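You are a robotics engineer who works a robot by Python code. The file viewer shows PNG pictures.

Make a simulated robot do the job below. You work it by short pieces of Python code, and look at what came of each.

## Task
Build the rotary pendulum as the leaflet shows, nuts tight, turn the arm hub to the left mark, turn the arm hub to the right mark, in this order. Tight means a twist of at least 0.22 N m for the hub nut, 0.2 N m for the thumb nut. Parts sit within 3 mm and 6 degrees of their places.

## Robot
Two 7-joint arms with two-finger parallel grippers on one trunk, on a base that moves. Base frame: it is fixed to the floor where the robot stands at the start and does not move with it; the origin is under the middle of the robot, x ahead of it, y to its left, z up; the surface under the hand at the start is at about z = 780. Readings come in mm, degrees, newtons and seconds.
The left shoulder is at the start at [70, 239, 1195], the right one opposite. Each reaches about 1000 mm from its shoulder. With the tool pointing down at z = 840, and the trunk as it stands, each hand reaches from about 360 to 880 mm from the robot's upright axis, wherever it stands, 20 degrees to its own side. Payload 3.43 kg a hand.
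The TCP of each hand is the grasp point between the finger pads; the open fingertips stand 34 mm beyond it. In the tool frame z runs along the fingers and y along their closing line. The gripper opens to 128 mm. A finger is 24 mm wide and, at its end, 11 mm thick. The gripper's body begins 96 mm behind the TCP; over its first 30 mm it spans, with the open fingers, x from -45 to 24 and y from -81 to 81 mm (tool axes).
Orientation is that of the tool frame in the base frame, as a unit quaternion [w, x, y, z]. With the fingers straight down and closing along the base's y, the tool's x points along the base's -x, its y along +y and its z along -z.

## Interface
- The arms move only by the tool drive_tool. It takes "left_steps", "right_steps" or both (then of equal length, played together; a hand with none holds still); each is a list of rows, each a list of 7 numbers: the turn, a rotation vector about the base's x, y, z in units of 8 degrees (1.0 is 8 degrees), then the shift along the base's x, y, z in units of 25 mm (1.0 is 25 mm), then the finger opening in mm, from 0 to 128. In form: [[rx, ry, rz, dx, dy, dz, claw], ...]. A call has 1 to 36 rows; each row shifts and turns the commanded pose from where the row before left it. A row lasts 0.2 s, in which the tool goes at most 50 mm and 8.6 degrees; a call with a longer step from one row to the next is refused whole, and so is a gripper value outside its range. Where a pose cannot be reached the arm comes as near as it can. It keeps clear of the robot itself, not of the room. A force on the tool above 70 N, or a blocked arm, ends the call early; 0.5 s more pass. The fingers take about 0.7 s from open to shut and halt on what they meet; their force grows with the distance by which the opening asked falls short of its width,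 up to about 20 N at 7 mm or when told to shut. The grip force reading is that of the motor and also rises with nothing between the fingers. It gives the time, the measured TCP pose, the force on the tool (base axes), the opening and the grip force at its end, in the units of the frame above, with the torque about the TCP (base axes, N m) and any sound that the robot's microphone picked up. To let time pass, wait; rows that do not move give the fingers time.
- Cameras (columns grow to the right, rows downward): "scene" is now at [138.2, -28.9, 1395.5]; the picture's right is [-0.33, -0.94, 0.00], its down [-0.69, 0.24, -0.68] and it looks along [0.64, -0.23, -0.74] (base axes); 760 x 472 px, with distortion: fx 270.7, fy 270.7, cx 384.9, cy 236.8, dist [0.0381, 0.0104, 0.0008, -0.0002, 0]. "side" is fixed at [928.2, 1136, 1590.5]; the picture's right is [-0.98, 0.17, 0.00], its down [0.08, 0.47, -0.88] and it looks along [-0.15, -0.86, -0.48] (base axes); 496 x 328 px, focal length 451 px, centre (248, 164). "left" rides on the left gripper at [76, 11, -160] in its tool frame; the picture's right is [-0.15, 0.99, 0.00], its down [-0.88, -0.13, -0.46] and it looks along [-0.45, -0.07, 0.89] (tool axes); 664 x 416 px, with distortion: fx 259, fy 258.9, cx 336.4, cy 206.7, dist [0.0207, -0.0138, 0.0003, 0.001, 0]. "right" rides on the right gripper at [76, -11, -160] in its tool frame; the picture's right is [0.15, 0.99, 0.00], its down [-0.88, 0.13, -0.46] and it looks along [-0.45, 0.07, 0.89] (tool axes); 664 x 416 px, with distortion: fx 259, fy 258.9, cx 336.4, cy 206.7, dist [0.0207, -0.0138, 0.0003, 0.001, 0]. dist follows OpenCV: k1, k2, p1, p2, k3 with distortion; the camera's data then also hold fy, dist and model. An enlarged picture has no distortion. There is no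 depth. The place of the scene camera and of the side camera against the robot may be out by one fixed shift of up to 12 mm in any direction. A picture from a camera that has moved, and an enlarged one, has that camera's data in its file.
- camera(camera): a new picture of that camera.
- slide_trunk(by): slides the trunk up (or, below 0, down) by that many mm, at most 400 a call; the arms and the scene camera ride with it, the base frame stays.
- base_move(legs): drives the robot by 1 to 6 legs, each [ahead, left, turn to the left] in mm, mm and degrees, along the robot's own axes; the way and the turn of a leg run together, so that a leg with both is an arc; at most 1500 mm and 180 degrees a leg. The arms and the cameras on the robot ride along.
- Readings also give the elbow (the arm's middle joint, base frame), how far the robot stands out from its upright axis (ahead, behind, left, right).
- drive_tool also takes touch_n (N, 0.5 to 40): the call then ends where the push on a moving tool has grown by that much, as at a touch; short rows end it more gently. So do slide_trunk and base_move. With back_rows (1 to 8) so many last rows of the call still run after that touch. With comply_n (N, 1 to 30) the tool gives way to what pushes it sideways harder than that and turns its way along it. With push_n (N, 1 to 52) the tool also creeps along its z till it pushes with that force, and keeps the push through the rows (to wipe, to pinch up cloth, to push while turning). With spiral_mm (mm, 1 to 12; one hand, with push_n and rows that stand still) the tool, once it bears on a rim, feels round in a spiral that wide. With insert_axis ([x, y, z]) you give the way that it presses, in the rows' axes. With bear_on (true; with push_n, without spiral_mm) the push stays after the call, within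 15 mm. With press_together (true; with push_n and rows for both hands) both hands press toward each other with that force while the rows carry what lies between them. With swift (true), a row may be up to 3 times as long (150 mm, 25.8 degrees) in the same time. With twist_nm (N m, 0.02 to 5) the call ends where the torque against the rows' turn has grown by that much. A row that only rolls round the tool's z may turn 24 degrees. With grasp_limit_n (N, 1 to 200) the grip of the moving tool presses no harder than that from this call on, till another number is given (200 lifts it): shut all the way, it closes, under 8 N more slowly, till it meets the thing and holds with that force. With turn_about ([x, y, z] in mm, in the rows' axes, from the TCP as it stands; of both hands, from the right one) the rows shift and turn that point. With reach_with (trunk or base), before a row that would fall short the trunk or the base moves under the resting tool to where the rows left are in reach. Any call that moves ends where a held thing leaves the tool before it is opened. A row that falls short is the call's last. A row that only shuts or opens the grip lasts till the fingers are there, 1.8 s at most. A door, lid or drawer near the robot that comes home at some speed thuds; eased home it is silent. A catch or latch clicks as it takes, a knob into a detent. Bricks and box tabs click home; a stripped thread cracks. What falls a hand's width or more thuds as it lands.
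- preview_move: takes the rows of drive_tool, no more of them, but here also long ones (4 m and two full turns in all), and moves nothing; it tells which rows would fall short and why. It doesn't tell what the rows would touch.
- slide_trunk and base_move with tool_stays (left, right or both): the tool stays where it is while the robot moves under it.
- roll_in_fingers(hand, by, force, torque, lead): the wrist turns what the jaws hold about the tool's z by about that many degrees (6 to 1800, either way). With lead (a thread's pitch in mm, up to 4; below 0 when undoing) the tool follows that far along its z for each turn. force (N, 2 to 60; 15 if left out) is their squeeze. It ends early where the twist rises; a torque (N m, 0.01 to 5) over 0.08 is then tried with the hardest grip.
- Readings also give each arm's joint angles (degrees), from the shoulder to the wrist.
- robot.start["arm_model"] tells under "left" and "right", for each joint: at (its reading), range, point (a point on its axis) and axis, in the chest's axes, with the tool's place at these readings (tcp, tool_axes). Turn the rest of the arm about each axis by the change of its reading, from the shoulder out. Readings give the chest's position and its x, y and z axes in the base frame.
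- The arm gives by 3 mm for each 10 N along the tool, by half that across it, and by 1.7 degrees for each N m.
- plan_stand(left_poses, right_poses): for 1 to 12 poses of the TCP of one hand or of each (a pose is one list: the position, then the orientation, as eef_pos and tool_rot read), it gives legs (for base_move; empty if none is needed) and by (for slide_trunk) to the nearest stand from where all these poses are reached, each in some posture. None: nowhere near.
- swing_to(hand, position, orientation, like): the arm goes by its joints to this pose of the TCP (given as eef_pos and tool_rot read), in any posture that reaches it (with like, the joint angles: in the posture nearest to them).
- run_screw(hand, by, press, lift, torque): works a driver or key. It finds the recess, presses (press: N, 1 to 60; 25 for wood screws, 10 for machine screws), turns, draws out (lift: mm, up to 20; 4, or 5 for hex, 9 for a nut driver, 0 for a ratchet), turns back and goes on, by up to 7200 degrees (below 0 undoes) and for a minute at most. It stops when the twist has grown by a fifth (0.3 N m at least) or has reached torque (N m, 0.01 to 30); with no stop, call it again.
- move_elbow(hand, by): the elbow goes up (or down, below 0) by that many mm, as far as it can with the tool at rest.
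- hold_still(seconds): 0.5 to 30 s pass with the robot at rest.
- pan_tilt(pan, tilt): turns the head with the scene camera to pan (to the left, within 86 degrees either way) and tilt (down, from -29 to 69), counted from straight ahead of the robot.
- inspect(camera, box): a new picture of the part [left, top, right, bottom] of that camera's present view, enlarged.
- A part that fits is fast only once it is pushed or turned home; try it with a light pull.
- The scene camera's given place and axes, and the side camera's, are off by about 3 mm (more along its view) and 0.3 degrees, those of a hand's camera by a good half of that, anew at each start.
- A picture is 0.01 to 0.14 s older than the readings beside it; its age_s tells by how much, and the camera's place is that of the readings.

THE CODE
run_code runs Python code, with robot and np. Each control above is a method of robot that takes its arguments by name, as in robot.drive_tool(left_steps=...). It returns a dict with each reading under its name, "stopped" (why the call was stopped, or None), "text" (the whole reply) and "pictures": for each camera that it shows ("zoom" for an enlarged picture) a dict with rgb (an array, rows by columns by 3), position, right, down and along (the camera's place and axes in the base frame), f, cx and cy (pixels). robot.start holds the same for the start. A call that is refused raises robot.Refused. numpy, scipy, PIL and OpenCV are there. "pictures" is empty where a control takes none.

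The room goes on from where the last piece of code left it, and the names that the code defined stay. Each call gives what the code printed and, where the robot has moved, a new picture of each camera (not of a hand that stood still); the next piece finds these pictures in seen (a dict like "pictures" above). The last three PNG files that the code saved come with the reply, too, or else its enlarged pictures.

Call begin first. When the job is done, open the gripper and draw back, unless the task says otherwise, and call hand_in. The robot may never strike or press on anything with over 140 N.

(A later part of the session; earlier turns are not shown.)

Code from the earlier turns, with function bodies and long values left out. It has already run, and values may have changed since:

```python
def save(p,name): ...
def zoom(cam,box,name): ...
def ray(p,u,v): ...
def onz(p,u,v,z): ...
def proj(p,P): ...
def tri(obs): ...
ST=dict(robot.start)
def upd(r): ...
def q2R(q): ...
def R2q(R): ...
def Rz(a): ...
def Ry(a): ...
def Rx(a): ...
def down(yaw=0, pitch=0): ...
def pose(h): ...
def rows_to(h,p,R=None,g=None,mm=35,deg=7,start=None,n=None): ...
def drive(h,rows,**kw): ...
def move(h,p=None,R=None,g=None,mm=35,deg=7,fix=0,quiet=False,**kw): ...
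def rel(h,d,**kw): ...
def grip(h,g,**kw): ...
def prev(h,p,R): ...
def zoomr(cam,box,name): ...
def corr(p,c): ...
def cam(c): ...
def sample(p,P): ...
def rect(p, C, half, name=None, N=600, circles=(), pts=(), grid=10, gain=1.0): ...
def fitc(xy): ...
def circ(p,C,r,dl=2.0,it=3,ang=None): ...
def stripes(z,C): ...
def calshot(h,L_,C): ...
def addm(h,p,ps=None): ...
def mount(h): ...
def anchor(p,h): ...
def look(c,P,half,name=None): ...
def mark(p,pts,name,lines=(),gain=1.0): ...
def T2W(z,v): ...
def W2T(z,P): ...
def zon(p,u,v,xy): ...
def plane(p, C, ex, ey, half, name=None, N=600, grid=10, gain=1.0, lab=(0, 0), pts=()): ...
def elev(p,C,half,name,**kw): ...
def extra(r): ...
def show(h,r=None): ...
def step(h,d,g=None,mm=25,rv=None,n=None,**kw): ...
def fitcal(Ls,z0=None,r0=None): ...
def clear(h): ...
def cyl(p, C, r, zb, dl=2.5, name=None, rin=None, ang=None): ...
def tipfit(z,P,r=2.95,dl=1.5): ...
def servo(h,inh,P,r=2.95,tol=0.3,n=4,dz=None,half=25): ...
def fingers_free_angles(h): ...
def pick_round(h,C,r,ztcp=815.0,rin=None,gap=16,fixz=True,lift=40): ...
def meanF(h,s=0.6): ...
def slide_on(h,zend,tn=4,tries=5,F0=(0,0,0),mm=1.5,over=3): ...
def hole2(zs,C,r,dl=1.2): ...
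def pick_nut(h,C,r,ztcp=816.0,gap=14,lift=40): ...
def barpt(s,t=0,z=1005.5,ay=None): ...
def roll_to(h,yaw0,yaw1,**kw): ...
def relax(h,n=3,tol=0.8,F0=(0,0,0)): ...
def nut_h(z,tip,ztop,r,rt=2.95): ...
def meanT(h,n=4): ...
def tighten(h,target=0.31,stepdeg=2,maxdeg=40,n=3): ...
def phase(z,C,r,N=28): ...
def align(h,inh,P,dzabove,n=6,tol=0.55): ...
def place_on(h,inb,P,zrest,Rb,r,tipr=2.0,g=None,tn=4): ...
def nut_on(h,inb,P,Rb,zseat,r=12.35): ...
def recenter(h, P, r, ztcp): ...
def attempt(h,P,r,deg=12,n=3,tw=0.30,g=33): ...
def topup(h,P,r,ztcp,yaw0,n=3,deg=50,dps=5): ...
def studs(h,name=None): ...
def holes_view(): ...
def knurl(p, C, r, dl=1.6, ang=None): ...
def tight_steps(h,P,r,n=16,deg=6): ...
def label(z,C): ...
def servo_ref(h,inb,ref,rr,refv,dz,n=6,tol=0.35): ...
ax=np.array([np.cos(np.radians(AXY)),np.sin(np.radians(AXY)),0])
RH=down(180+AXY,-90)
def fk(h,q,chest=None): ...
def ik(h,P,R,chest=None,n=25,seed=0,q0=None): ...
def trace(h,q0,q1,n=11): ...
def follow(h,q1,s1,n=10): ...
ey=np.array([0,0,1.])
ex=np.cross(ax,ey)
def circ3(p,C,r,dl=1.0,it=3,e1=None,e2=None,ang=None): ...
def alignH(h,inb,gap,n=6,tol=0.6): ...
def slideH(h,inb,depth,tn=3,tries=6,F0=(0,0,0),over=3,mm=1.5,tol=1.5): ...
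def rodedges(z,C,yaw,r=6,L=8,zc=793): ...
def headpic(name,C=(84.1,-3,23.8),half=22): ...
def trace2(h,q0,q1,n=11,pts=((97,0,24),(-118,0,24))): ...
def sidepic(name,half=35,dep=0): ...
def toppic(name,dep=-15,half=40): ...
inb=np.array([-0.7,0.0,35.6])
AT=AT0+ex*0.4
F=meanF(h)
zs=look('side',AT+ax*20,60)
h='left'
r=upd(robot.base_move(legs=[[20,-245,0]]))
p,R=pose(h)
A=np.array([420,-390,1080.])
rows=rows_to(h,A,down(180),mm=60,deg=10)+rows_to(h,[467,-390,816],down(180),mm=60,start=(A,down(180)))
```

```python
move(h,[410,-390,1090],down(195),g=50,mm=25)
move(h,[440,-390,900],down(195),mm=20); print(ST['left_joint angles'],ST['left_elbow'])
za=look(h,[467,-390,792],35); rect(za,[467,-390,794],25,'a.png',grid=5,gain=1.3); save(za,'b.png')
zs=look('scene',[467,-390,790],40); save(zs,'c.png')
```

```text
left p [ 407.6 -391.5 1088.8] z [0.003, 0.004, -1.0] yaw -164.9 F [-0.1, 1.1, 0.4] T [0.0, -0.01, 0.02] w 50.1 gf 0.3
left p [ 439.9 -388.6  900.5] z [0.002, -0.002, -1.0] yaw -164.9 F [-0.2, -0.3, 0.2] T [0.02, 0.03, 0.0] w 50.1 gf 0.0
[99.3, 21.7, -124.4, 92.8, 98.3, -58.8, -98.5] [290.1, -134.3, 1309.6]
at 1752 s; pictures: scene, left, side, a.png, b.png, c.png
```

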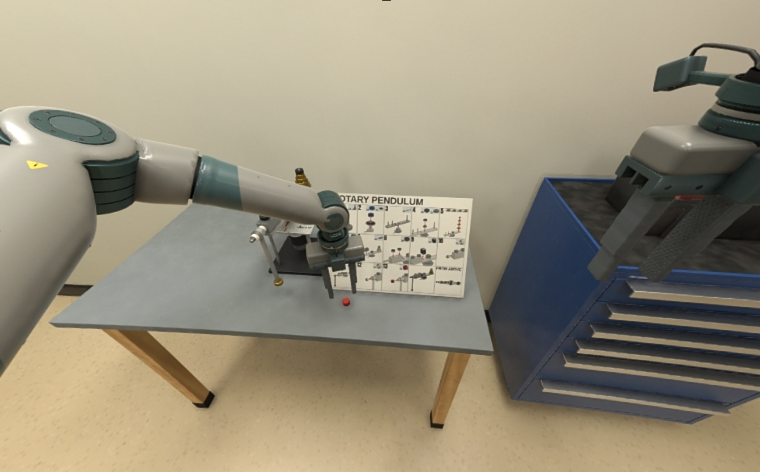

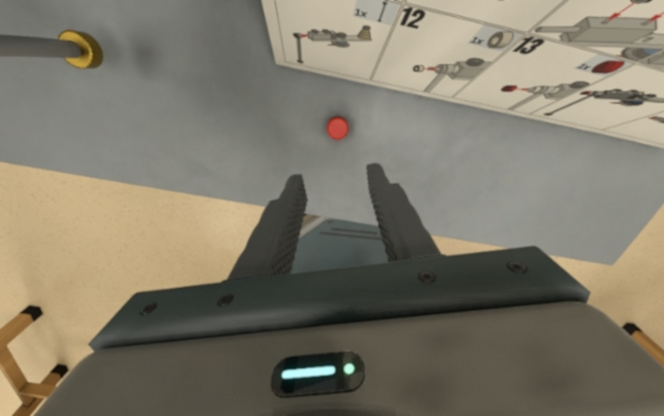

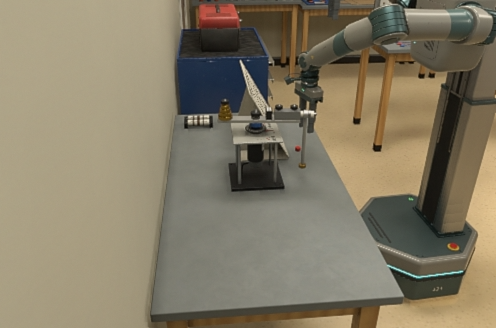

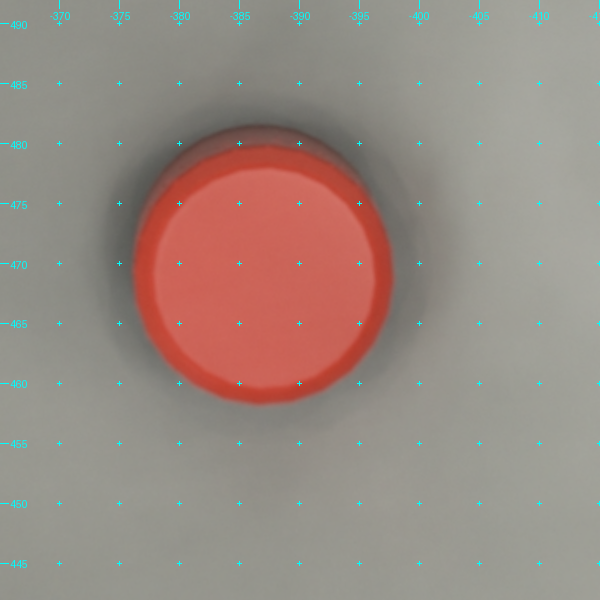

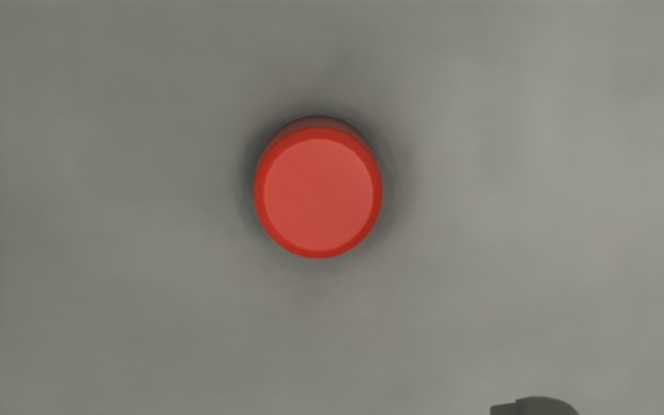

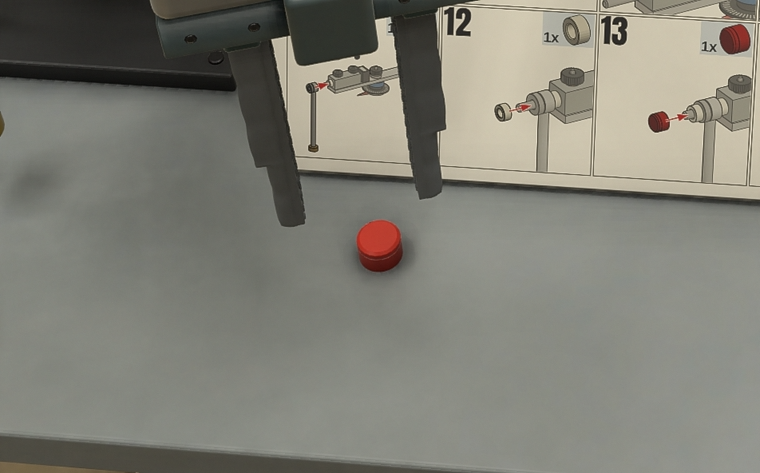

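```python
Ca,ra,e=circ(za,[468.8,-387.1,794],9.2,0.8); print(Ca,ra,e)
move(h,[469,-387,860],down(195),mm=10,touch_n=4)
zb=look(h,[469,-387,792],30); save(zb,'b.png')
Cb,rb,e=circ(zb,[468.8,-387.1,794],9.2,1.0); print(Cb,rb,e)
X,res=tri([(za,*proj(za,Ca)),(zb,*proj(zb,Cb))]); print(X,res)
zs=look('scene',[469,-387,790],25); plane(zs,[469,-387,780],[0,-1,0],[0,0,1],25,'c.png',grid=5)
zs=look('side',[469,-387,790],40); plane(zs,[469,-387,780],[-1,0,0],[0,0,1],35,'a.png',grid=5)
```

```text
[ 468.83 -387.03  794.  ] 9.17 0.047
left p [ 470.3 -387.   861.5] z [-0.006, -0.001, -1.0] yaw -165.1 F [0.7, 1.0, -0.6] T [0.01, 0.03, -0.02] w 50.1 gf 0.0
[ 468.89 -387.98  794.  ] 9.71 0.093
[ 468.9  -387.5   794.15] [0.47, 0.47]
at 1755 s; pictures: scene, left, side, b.png, c.png, a.png
```

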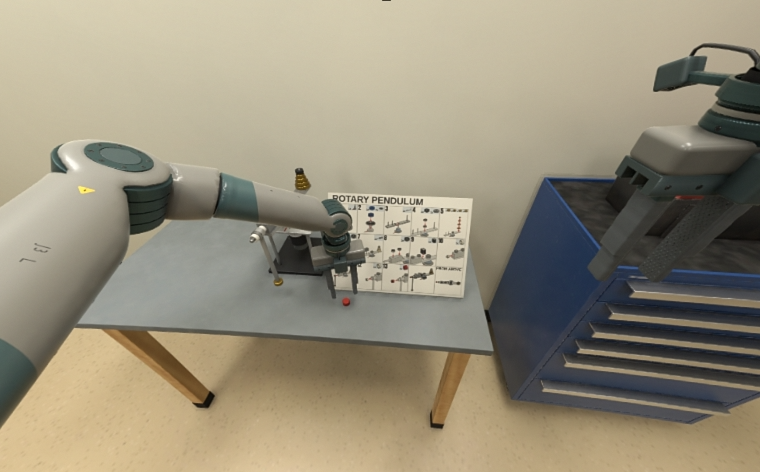

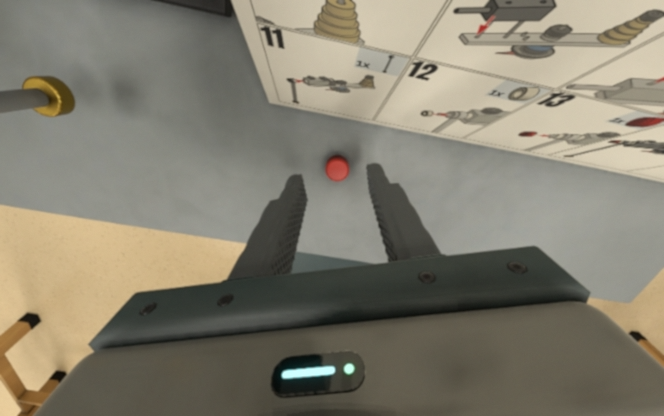

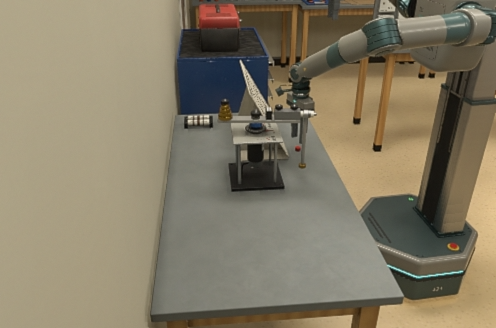

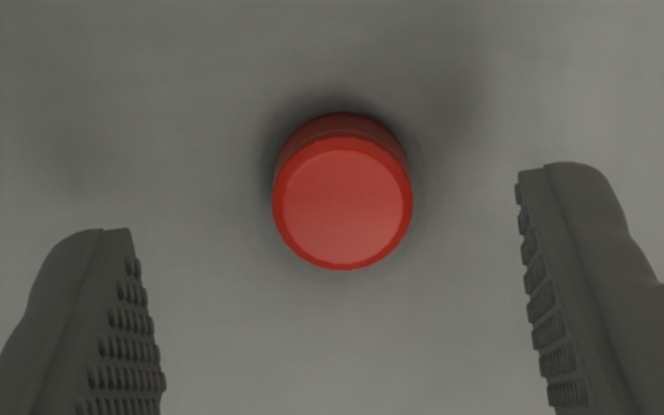

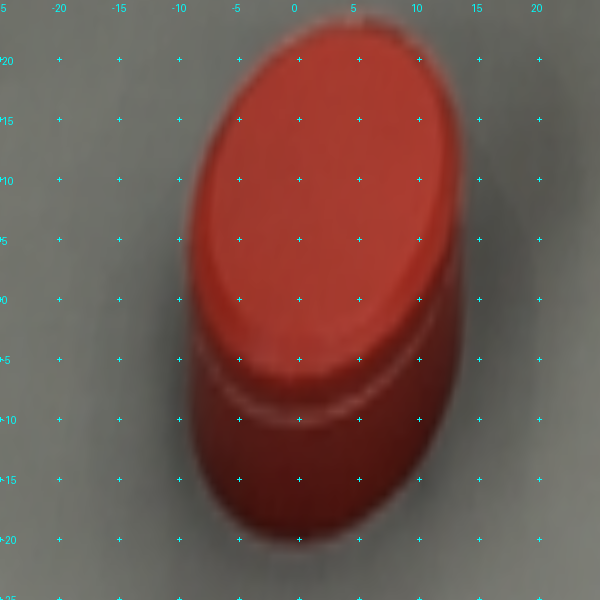

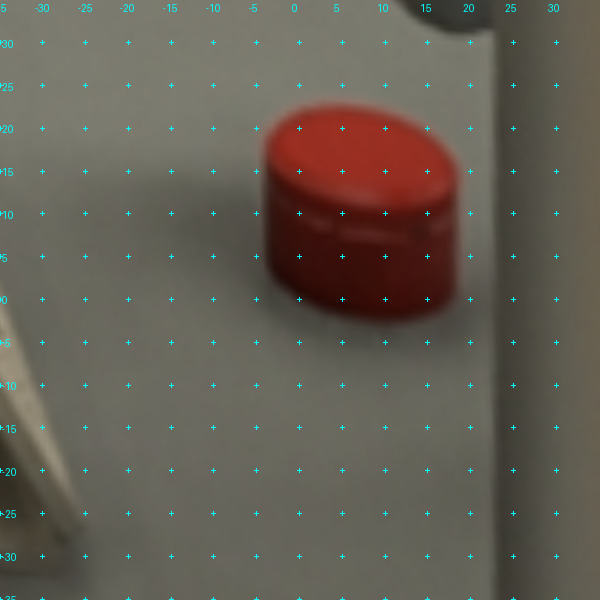

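```python
print(circ(zb,[469,-387.5,793.2],10.9,1.0))
inh=pick_round(h,[469,-387.6,793.2],10.9,ztcp=815.5,gap=14,lift=40); print(inh)
p,R=pose(h); z=look(h,p+R.apply(inh),25,'a.png')
```

```text
(array([ 469.68, -388.26,  793.2 ]), 10.8, 0.048)
  seen [ 469.62 -388.3   793.2 ] 10.81 0.043 tcp [ 470.72 -387.19  861.41]
  seen [ 469.99 -387.28  793.2 ] 10.74 0.05 tcp [ 469.31 -388.63  836.28]
  seen [ 468.78 -388.17  793.2 ] 10.78 0.05 tcp [ 468.91 -387.99  823.42]
left p [ 470.8 -388.4  814.1] z [-0.008, 0.001, -1.0] yaw -164.9 F [-0.1, 0.4, 0.1] T [0.02, -0.01, -0.02] w 35.7 gf 0.1
left p [ 470.9 -388.3  814.1] z [-0.008, 0.003, -1.0] yaw -164.9 F [1.1, -1.2, -0.4] T [0.03, 0.0, 0.04] w 21.1 gf 19.7
  held [ 470.2  -389.07  793.2 ] 10.72 0.062 inh [-0.51 -0.03 20.23]
[-0.51 -0.03 20.23]
at 1760 s; pictures: scene, left, side, z0.png, a.png
```

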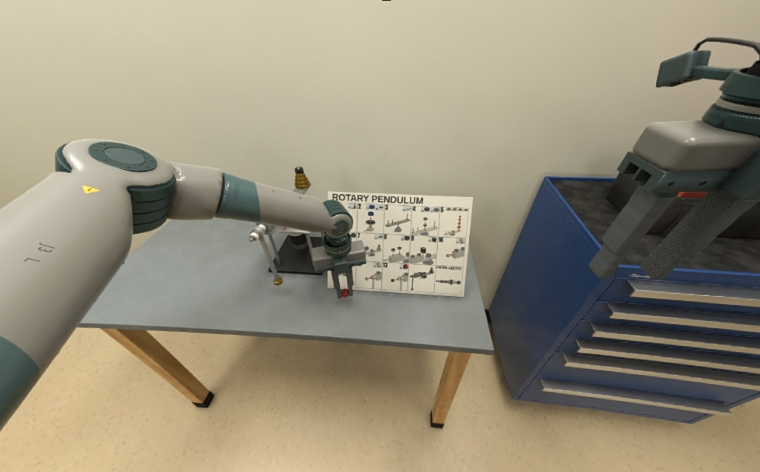

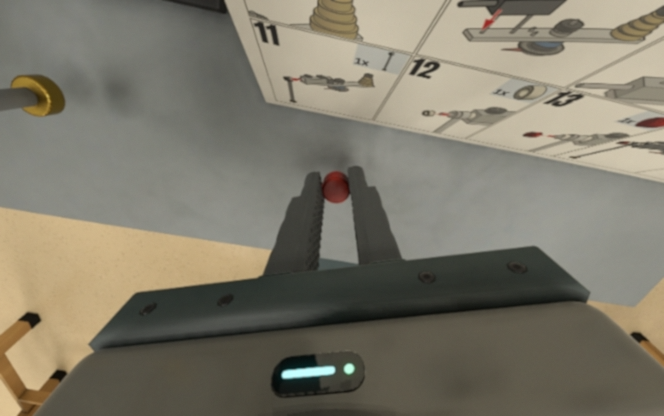

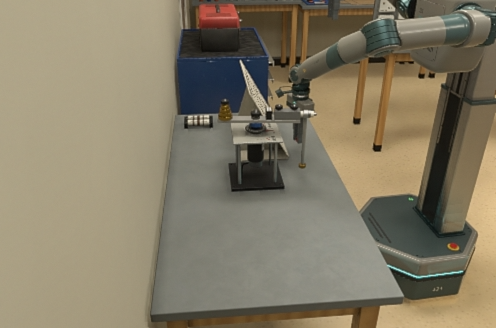

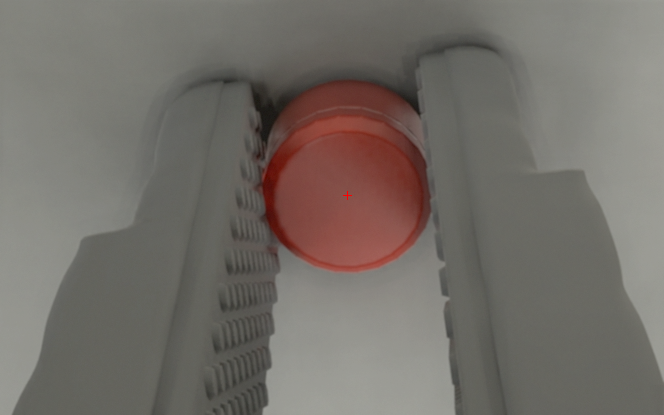

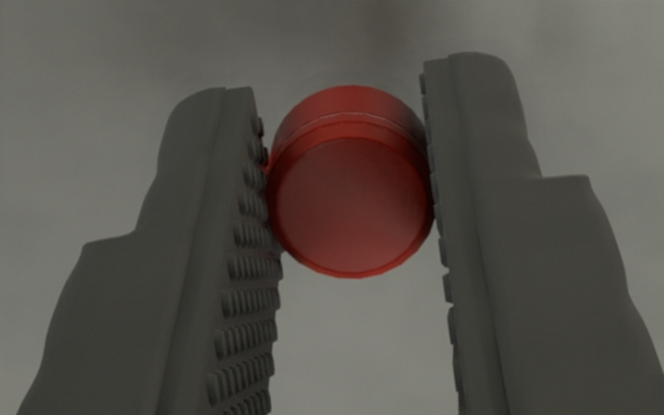

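```python
move(h,[430,-390,920],None,mm=15)
move(h,[390,-390,1100],down(185),mm=25)
r=upd(robot.base_move(legs=[[-21,247,0]])); extra(r); print(ST['robot x, y, heading']); show(h)
move(h,[420,60,1050],down(185),mm=25)
move(h,[450,100,960],down(185),mm=25); print(ST['left_joint angles'])
inb=np.array([-0.4,0.0,34.2])
p,R=pose(h); A=np.array([390,-40,1020.]); Bp=AT-ax*45-RH.apply(inb); print(Bp)
rows=rows_to(h,A,RH,mm=60,deg=10)+rows_to(h,Bp,RH,mm=60,start=(A,RH))+rows_to(h,Bp+ax*60,RH,mm=60,start=(Bp,RH))
print(robot.preview_move(left_steps=rows)['text'])
```

```text
left p [ 431.4 -391.6  920.6] z [-0.01, 0.003, -1.0] yaw -164.9 F [0.4, 0.0, -0.6] T [0.03, 0.02, -0.01] w 21.1 gf 20.0
left p [ 387.8 -390.1 1099.8] z [0.004, -0.004, -1.0] yaw -175.2 F [-0.5, 0.1, 0.1] T [0.03, 0.01, -0.01] w 21.1 gf 20.0
[-205.7, -261.1, -0.1]
left p [ 366.6 -142.5 1099.4] z [0.004, -0.006, -1.0] yaw -175.0 F [0.3, 0.4, -1.1] T [-0.08, 0.03, 0.01] w 21.1 gf 19.9
left p [ 420.    58.5 1049.1] z [0.002, 0.0, -1.0] yaw -175.0 F [-0.4, -0.2, -0.1] T [0.01, -0.04, 0.02] w 21.1 gf 19.9
left p [449.8  99.3 960.5] z [-0.002, 0.002, -1.0] yaw -175.0 F [0.7, 0.0, -0.7] T [0.01, 0.01, 0.02] w 21.1 gf 20.2
[102.7, 45.8, -122.0, 87.9, 100.3, -67.7, -137.3]
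[ 399.34 -160.14 1020.2 ]
every row is in reach
at 1771 s; pictures: scene, right, left, side
```

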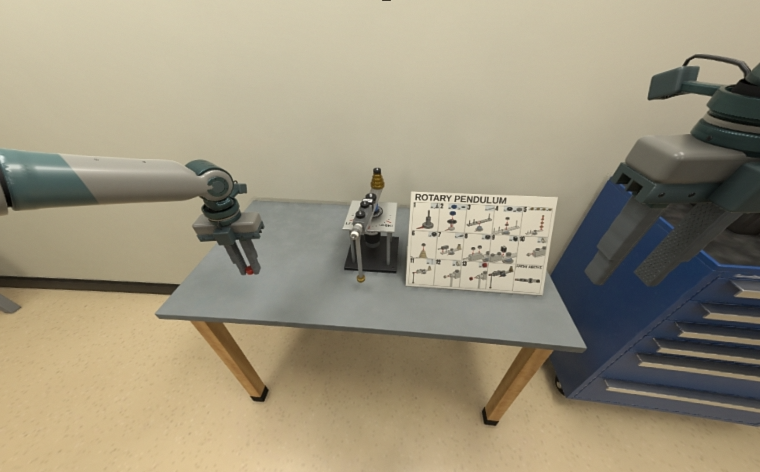

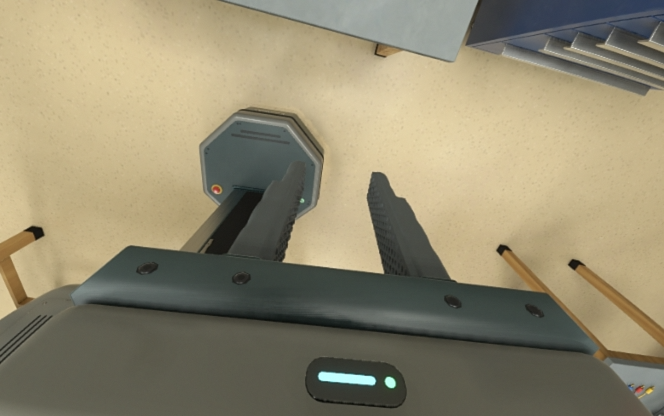

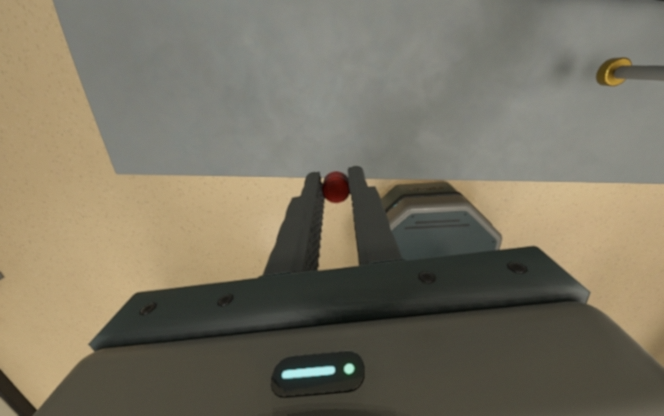

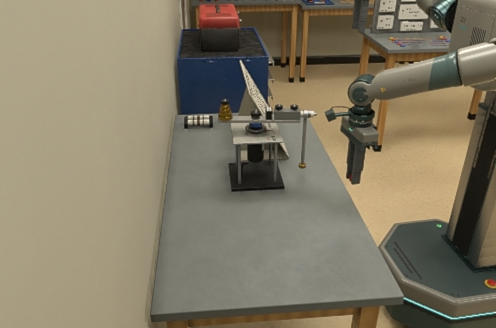

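```python
move(h,A,RH,mm=20,deg=5)
zs=look('side',pose(h)[0]+ax*30,50); save(zs,'z0.png')
move(h,Bp,RH,mm=15); print(ST['left_joint angles'])
z=look(h,AT,30); Ca,ra,e=circ3(z,AT+ax*10.3,9.9,1.5); print('spacer seen',(Ca-AT)@ex,(Ca-AT)[2],ra,e)
Cs,rs,e=circ3(z,T2W(z,[-0.5,0,20.8]),10.8,1.0); print('cap in tool',W2T(z,Cs),rs,e)
z=alignH(h,inb,8)
plane(z,AT,ex,ey,25,'a.png',grid=5,gain=1.3)
zs=look('side',AT,60); plane(zs,AT,-ax,ey,35,'b.png',grid=5,gain=1.3)
zc=look('scene',AT,60); plane(zc,AT,ex,ax,35,'c.png',grid=5,gain=1.3)
```

```text
left p [ 390.7  -38.6 1020.7] z [0.98, -0.197, 0.002] yaw 168.6 F [0.0, 1.0, 0.1] T [0.0, 0.01, -0.04] w 21.1 gf 19.4
left p [ 399.6 -161.3 1019.5] z [0.98, -0.2, -0.002] yaw 168.5 F [-0.3, -0.4, -0.5] T [0.01, -0.04, -0.01] w 21.1 gf 19.7
[69.3, 36.4, -112.0, 128.9, -35.9, -89.1, -76.1]
spacer seen 0.7750700027355585 -0.7857390655273093 9.7 0.055
cap in tool [ 0.65  0.22 20.8 ] 9.93 0.212
  align along 36.2 side -1.10 up 1.85
  align along 3.9 side 0.38 up -0.36
  align along 0.6 side 0.32 up 0.40
at 1780 s; pictures: scene, left, side, a.png, b.png, c.png
```

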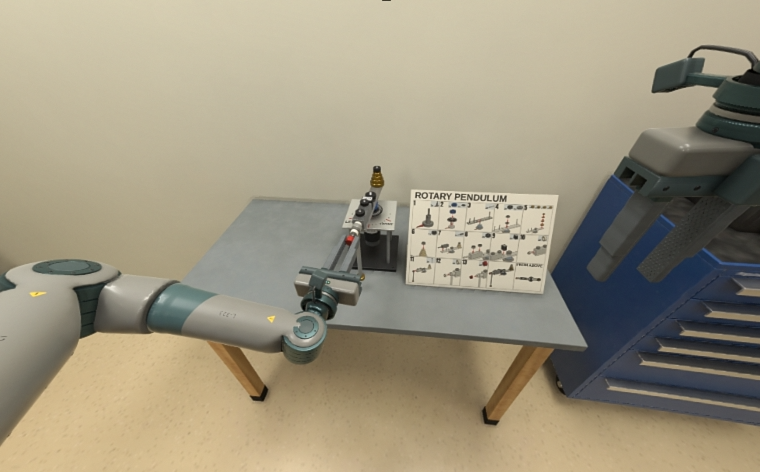

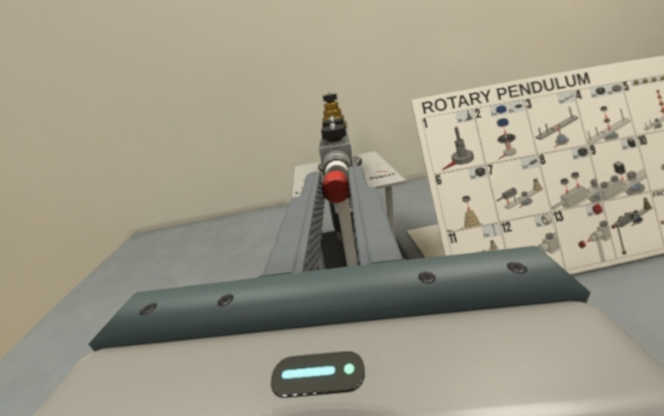

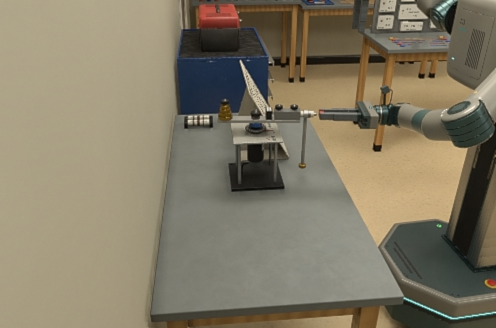

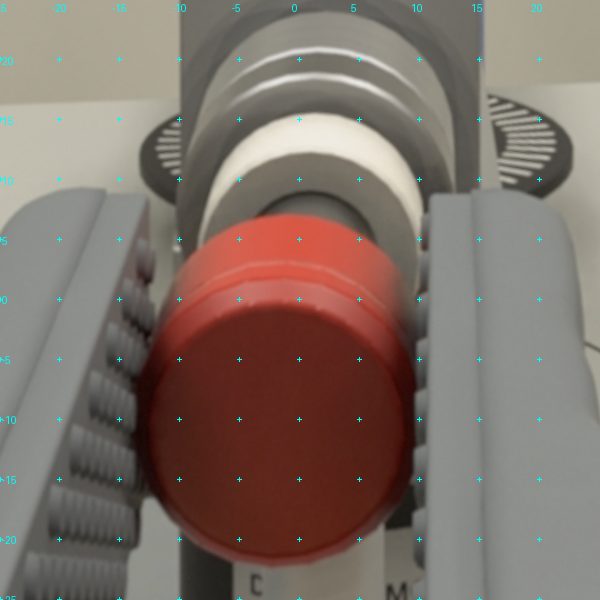

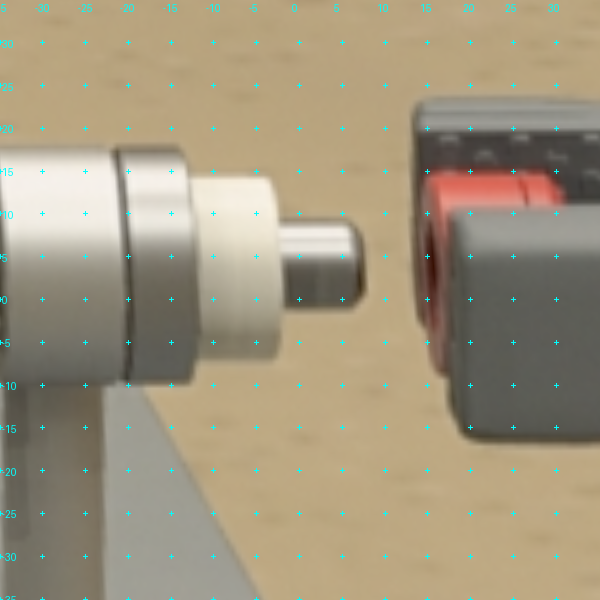

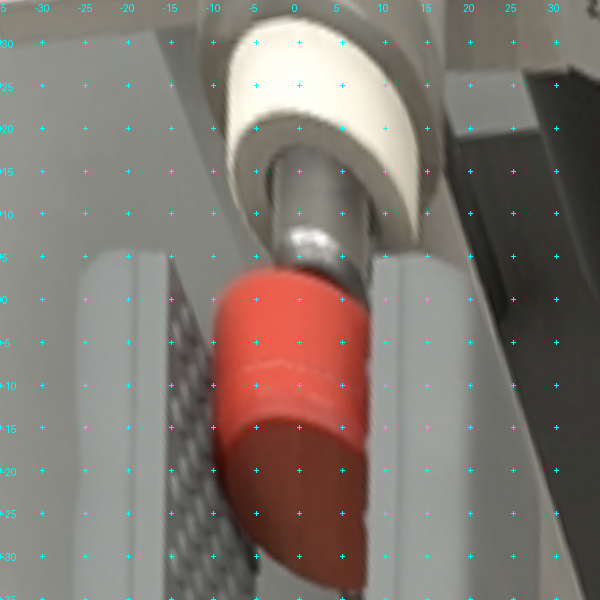

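```python
F0=meanF(h,1.0); print(F0)
step(h,ax*5.5+ex*0.55+[0,0,0.6],mm=1.5)
zs=look('side',AT,60); plane(zs,AT,-ax,ey,35,'b.png',grid=5,gain=1.3)
zc=look('scene',AT,60); plane(zc,AT,ex,ax,35,'c.png',grid=5,gain=1.3)
p,R=pose(h); H=p+R.apply(inb)-AT; print(H@ax,H@ex,H[2])
r=step(h,ax*14,mm=0.7,touch_n=3); F=meanF(h)-F0; p,R=pose(h); H=p+R.apply(inb)-AT; print('depth %.1f side %.1f up %.1f'%(H@ax,H@ex,H[2]),'F',F@ax,F@ex,F[2])
zs=look('side',AT,60); plane(zs,AT,-ax,ey,35,'a.png',grid=5,gain=1.3)
```

```text
[ 0.26 -0.12  0.13]
-2.4567021683306596 1.0380002310415388 0.6324560587650012
depth 10.4 side 0.3 up 0.6 F -1.3987278179427487 0.4005752005717736 1.38
at 1787 s; pictures: scene, left, side, b.png, c.png, a.png
```

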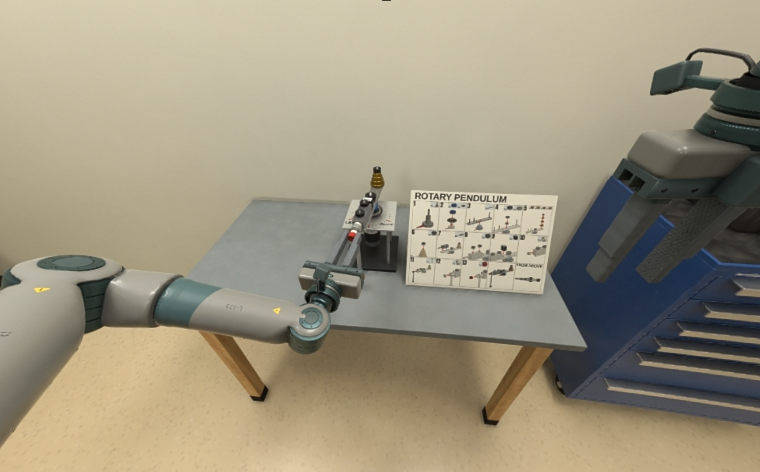

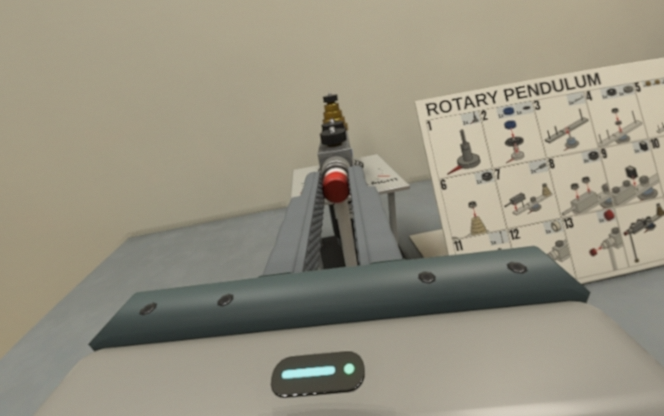

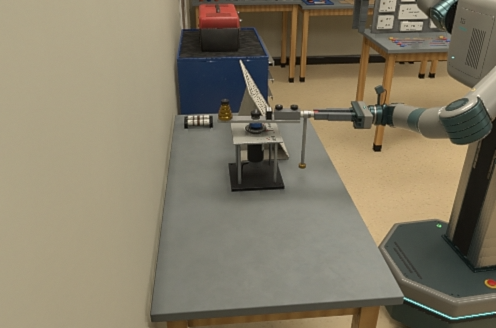

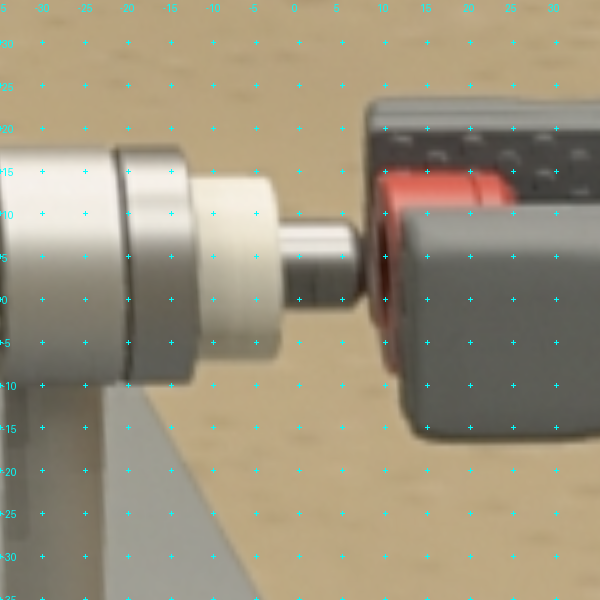

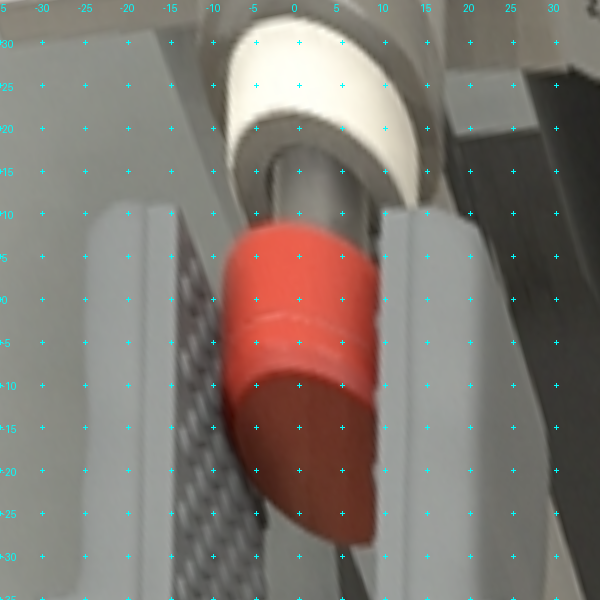

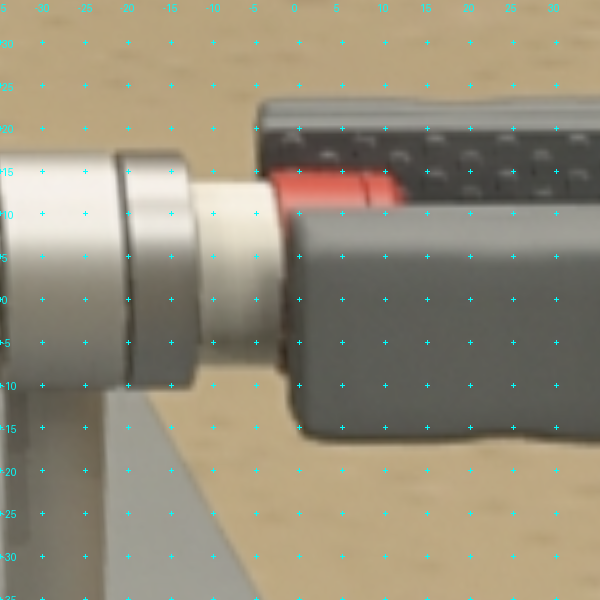

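```python
def st(tag=''):
    F=meanF(h)-F0; p,R=pose(h); H=p+R.apply(inb)-AT; print(tag,'depth %.1f side %.1f up %.1f'%(H@ax,H@ex,H[2]),'F along %.1f side %.1f up %.1f'%(F@ax,F@ex,F[2])); return F
step(h,[0,0,0.5]); st()
r=step(h,ax*3,mm=0.4,touch_n=4); st()
zs=look('side',AT,60); plane(zs,AT,-ax,ey,35,'a.png',grid=5,gain=1.3)
z=look(h,AT+ax*8,30,'b.png')
```

```text
depth 10.4 side 0.2 up 0.8 F along -2.5 side 0.3 up 0.6
   >> stopped in row 7 (left hand): the force on the tool changed by as much as was asked; the commanded pose now lies on the row's line, as far along as the tool got
 depth 10.4 side -0.9 up 0.4 F along -1.8 side 0.2 up -0.3
at 1790 s; pictures: scene, left, side, a.png, b.png
```

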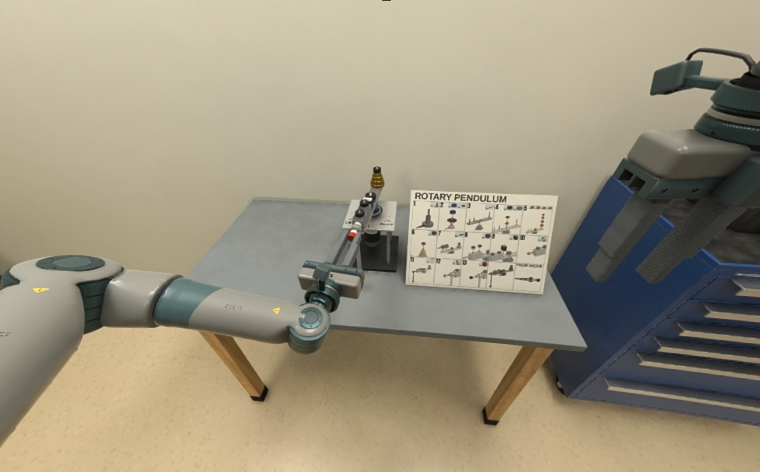

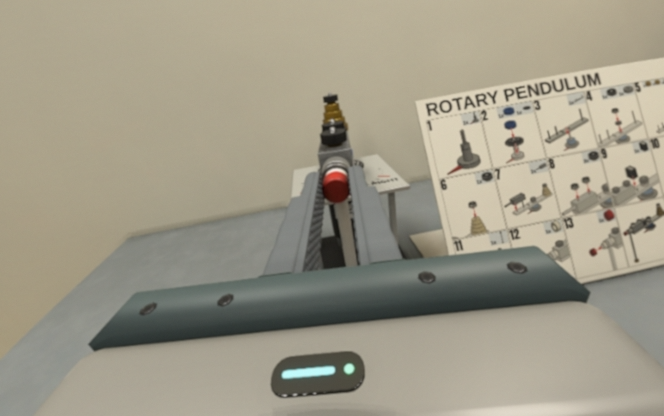

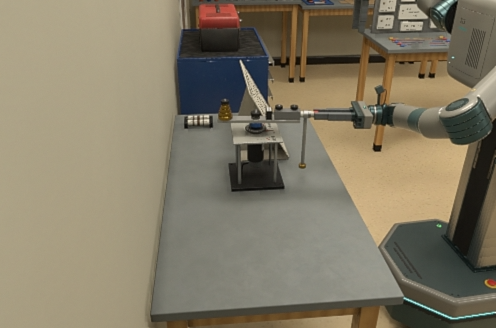

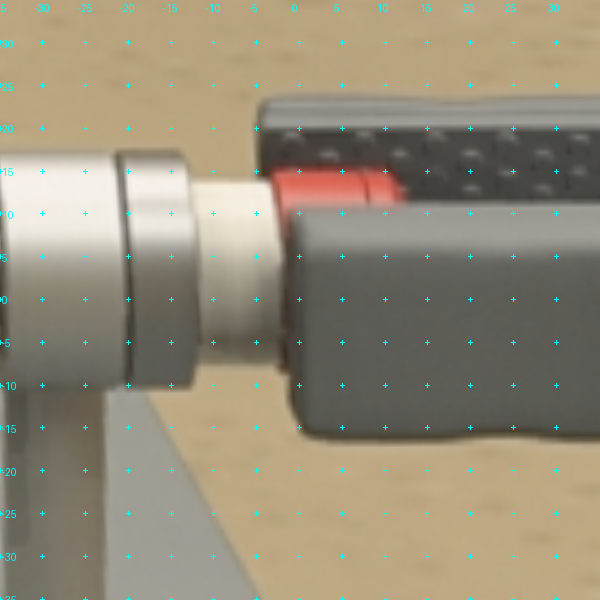

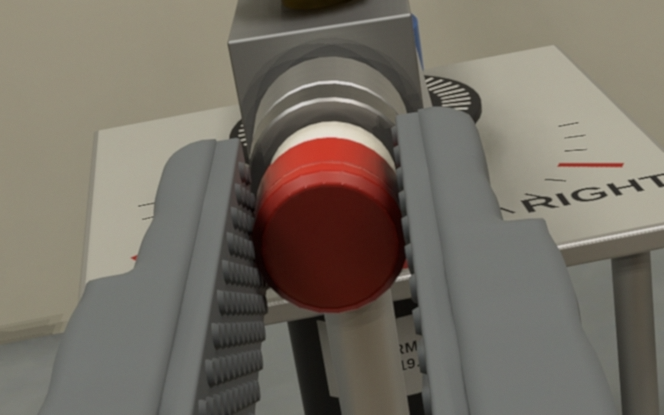

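```python
step(h,-ax*0.8); st()
r=step(h,-ax*2.5,mm=0.4,touch_n=3); st('pull')
zs=look('side',AT,60); plane(zs,AT,-ax,ey,35,'a.png',grid=5,gain=1.3)
```

```text
depth 10.3 side -1.3 up 0.6 F along -1.1 side 0.6 up 0.1
pull depth 7.2 side -1.1 up 1.4 F along -0.1 side -0.2 up -0.2
at 1793 s; pictures: scene, left, side, a.png
```

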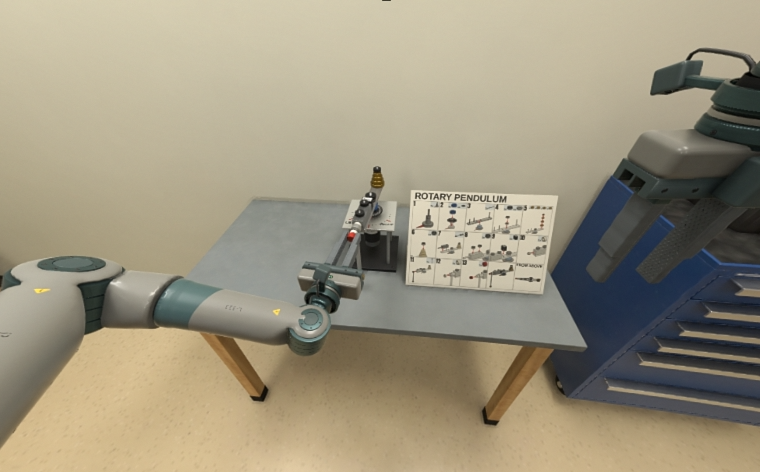

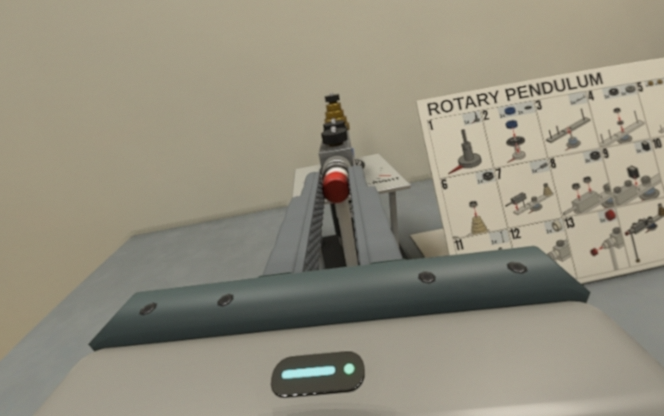

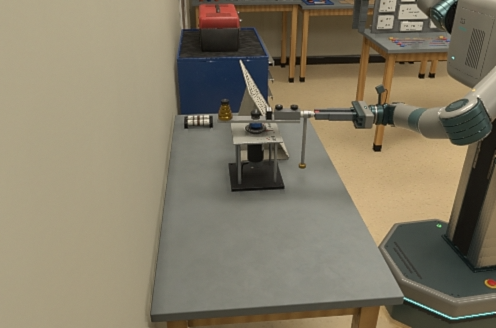

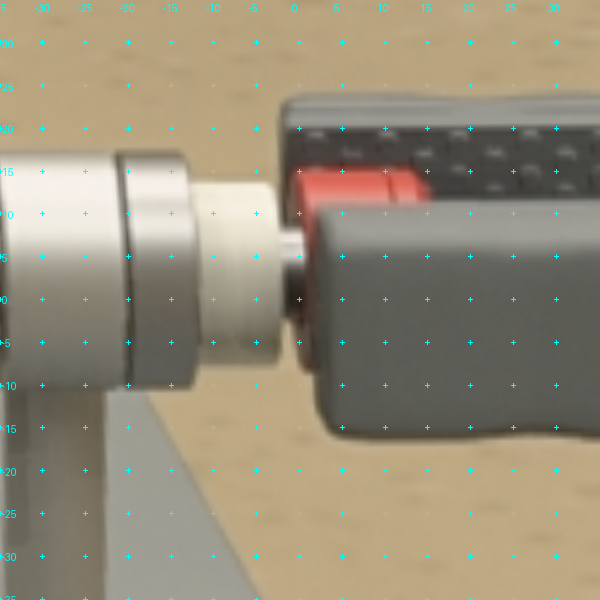

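```python
r=step(h,ax*3.5+[0,0,-0.3],mm=0.6,touch_n=3); st()
r=step(h,ax*6,mm=0.4,touch_n=11); st('push')
zs=look('side',AT,60); plane(zs,AT,-ax,ey,35,'a.png',grid=5,gain=1.3)
z=look(h,AT+ax*8,30,'b.png')
```

```text
depth 10.7 side -1.2 up -0.1 F along -0.9 side 0.1 up -0.3
   >> heard: snap | stopped in row 14 (left hand): the force on the tool changed by as much as was asked; the commanded pose now lies on the row's line, as far along as the tool got
push depth 10.5 side -0.6 up -0.2 F along -4.4 side 0.4 up 2.3
at 1799 s; pictures: scene, side, a.png, b.png
```

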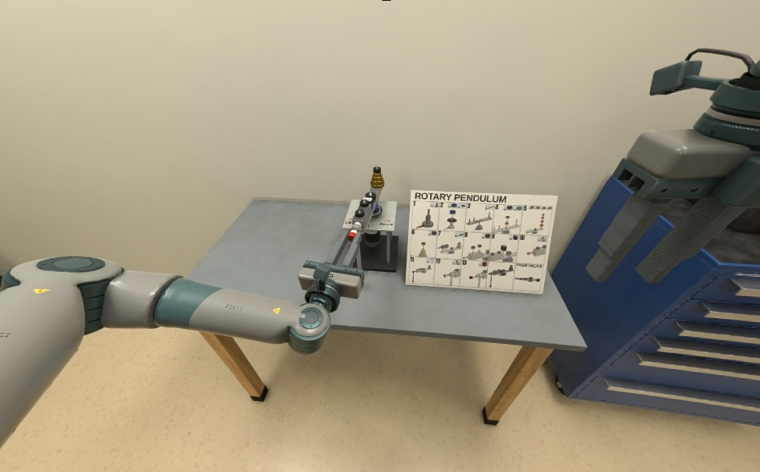

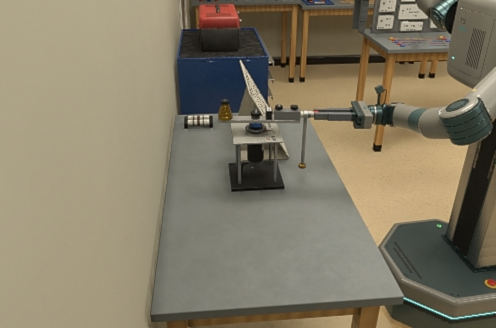

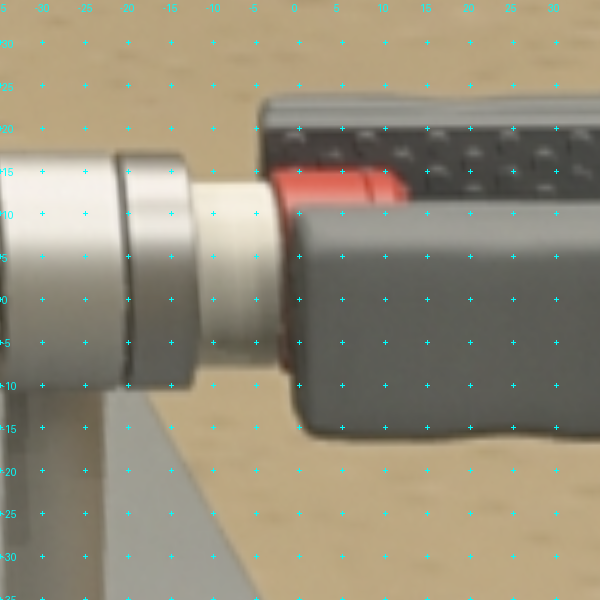

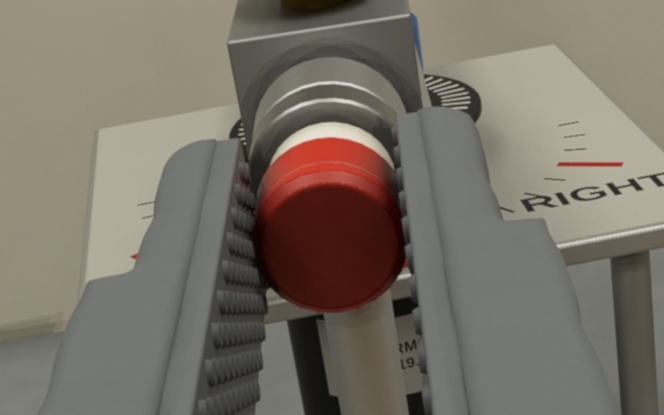

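```python
step(h,-ax*1.3+[0,0,0.4]); st()
r=step(h,-ax*2.4,mm=0.3,touch_n=3); F=st('pull')
zs=look('side',AT,60); plane(zs,AT,-ax,ey,35,'a.png',grid=5,gain=1.3)
```

```text
depth 10.2 side -0.8 up 0.0 F along -3.6 side 0.2 up 2.4
   >> stopped in row 6 (left hand): the force on the tool changed by as much as was asked; the commanded pose now lies on the row's line, as far along as the tool got
pull depth 10.1 side -0.9 up -0.1 F along 0.6 side 0.3 up 1.4
at 1803 s; pictures: scene, left, side, a.png
```

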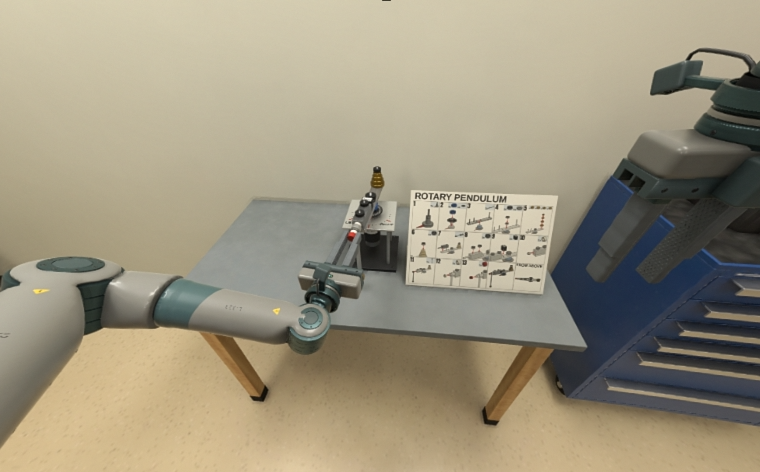

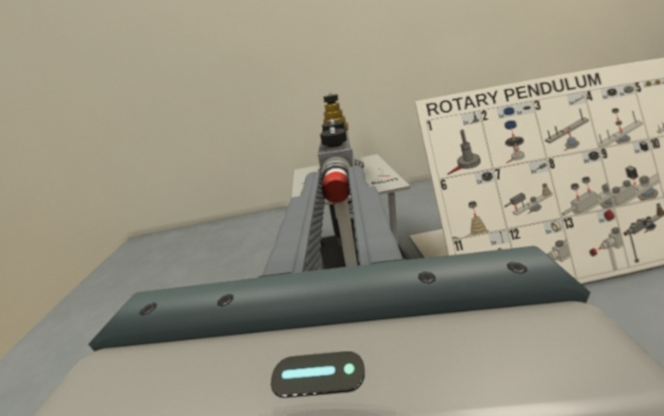

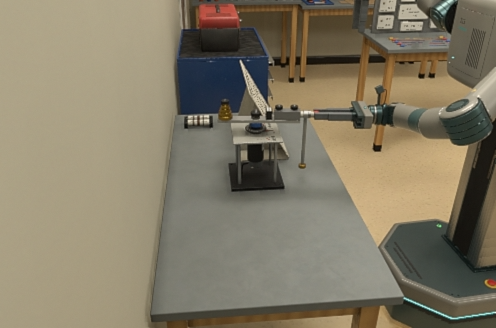

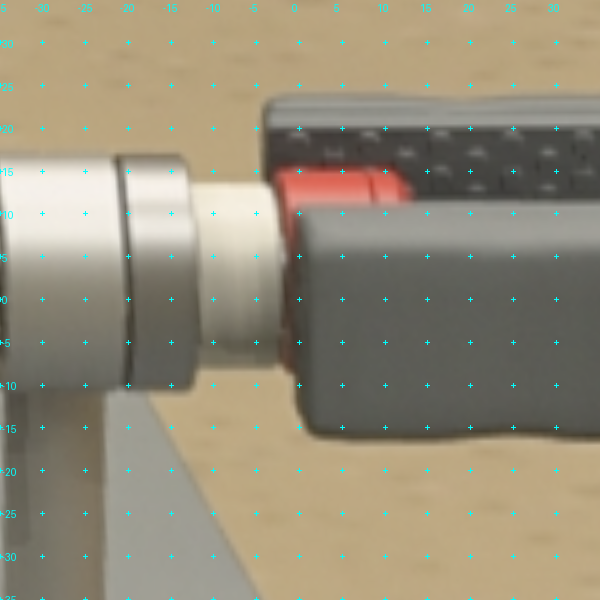

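```python
r=step(h,-ax*2.4,mm=0.3,touch_n=3); F=st('pull'); print(ST['left_wrist_force'])
zs=look('side',AT,60); plane(zs,AT,-ax,ey,35,'a.png',grid=5,gain=1.3)
```

```text
>> stopped in row 7 (left hand): the force on the tool changed by as much as was asked; the commanded pose now lies on the row's line, as far along as the tool got
pull depth 10.1 side -1.0 up 0.1 F along 0.4 side 0.4 up 0.9
[0.2, -0.6, 0.4]
at 1805 s; pictures: scene, left, side, a.png
```

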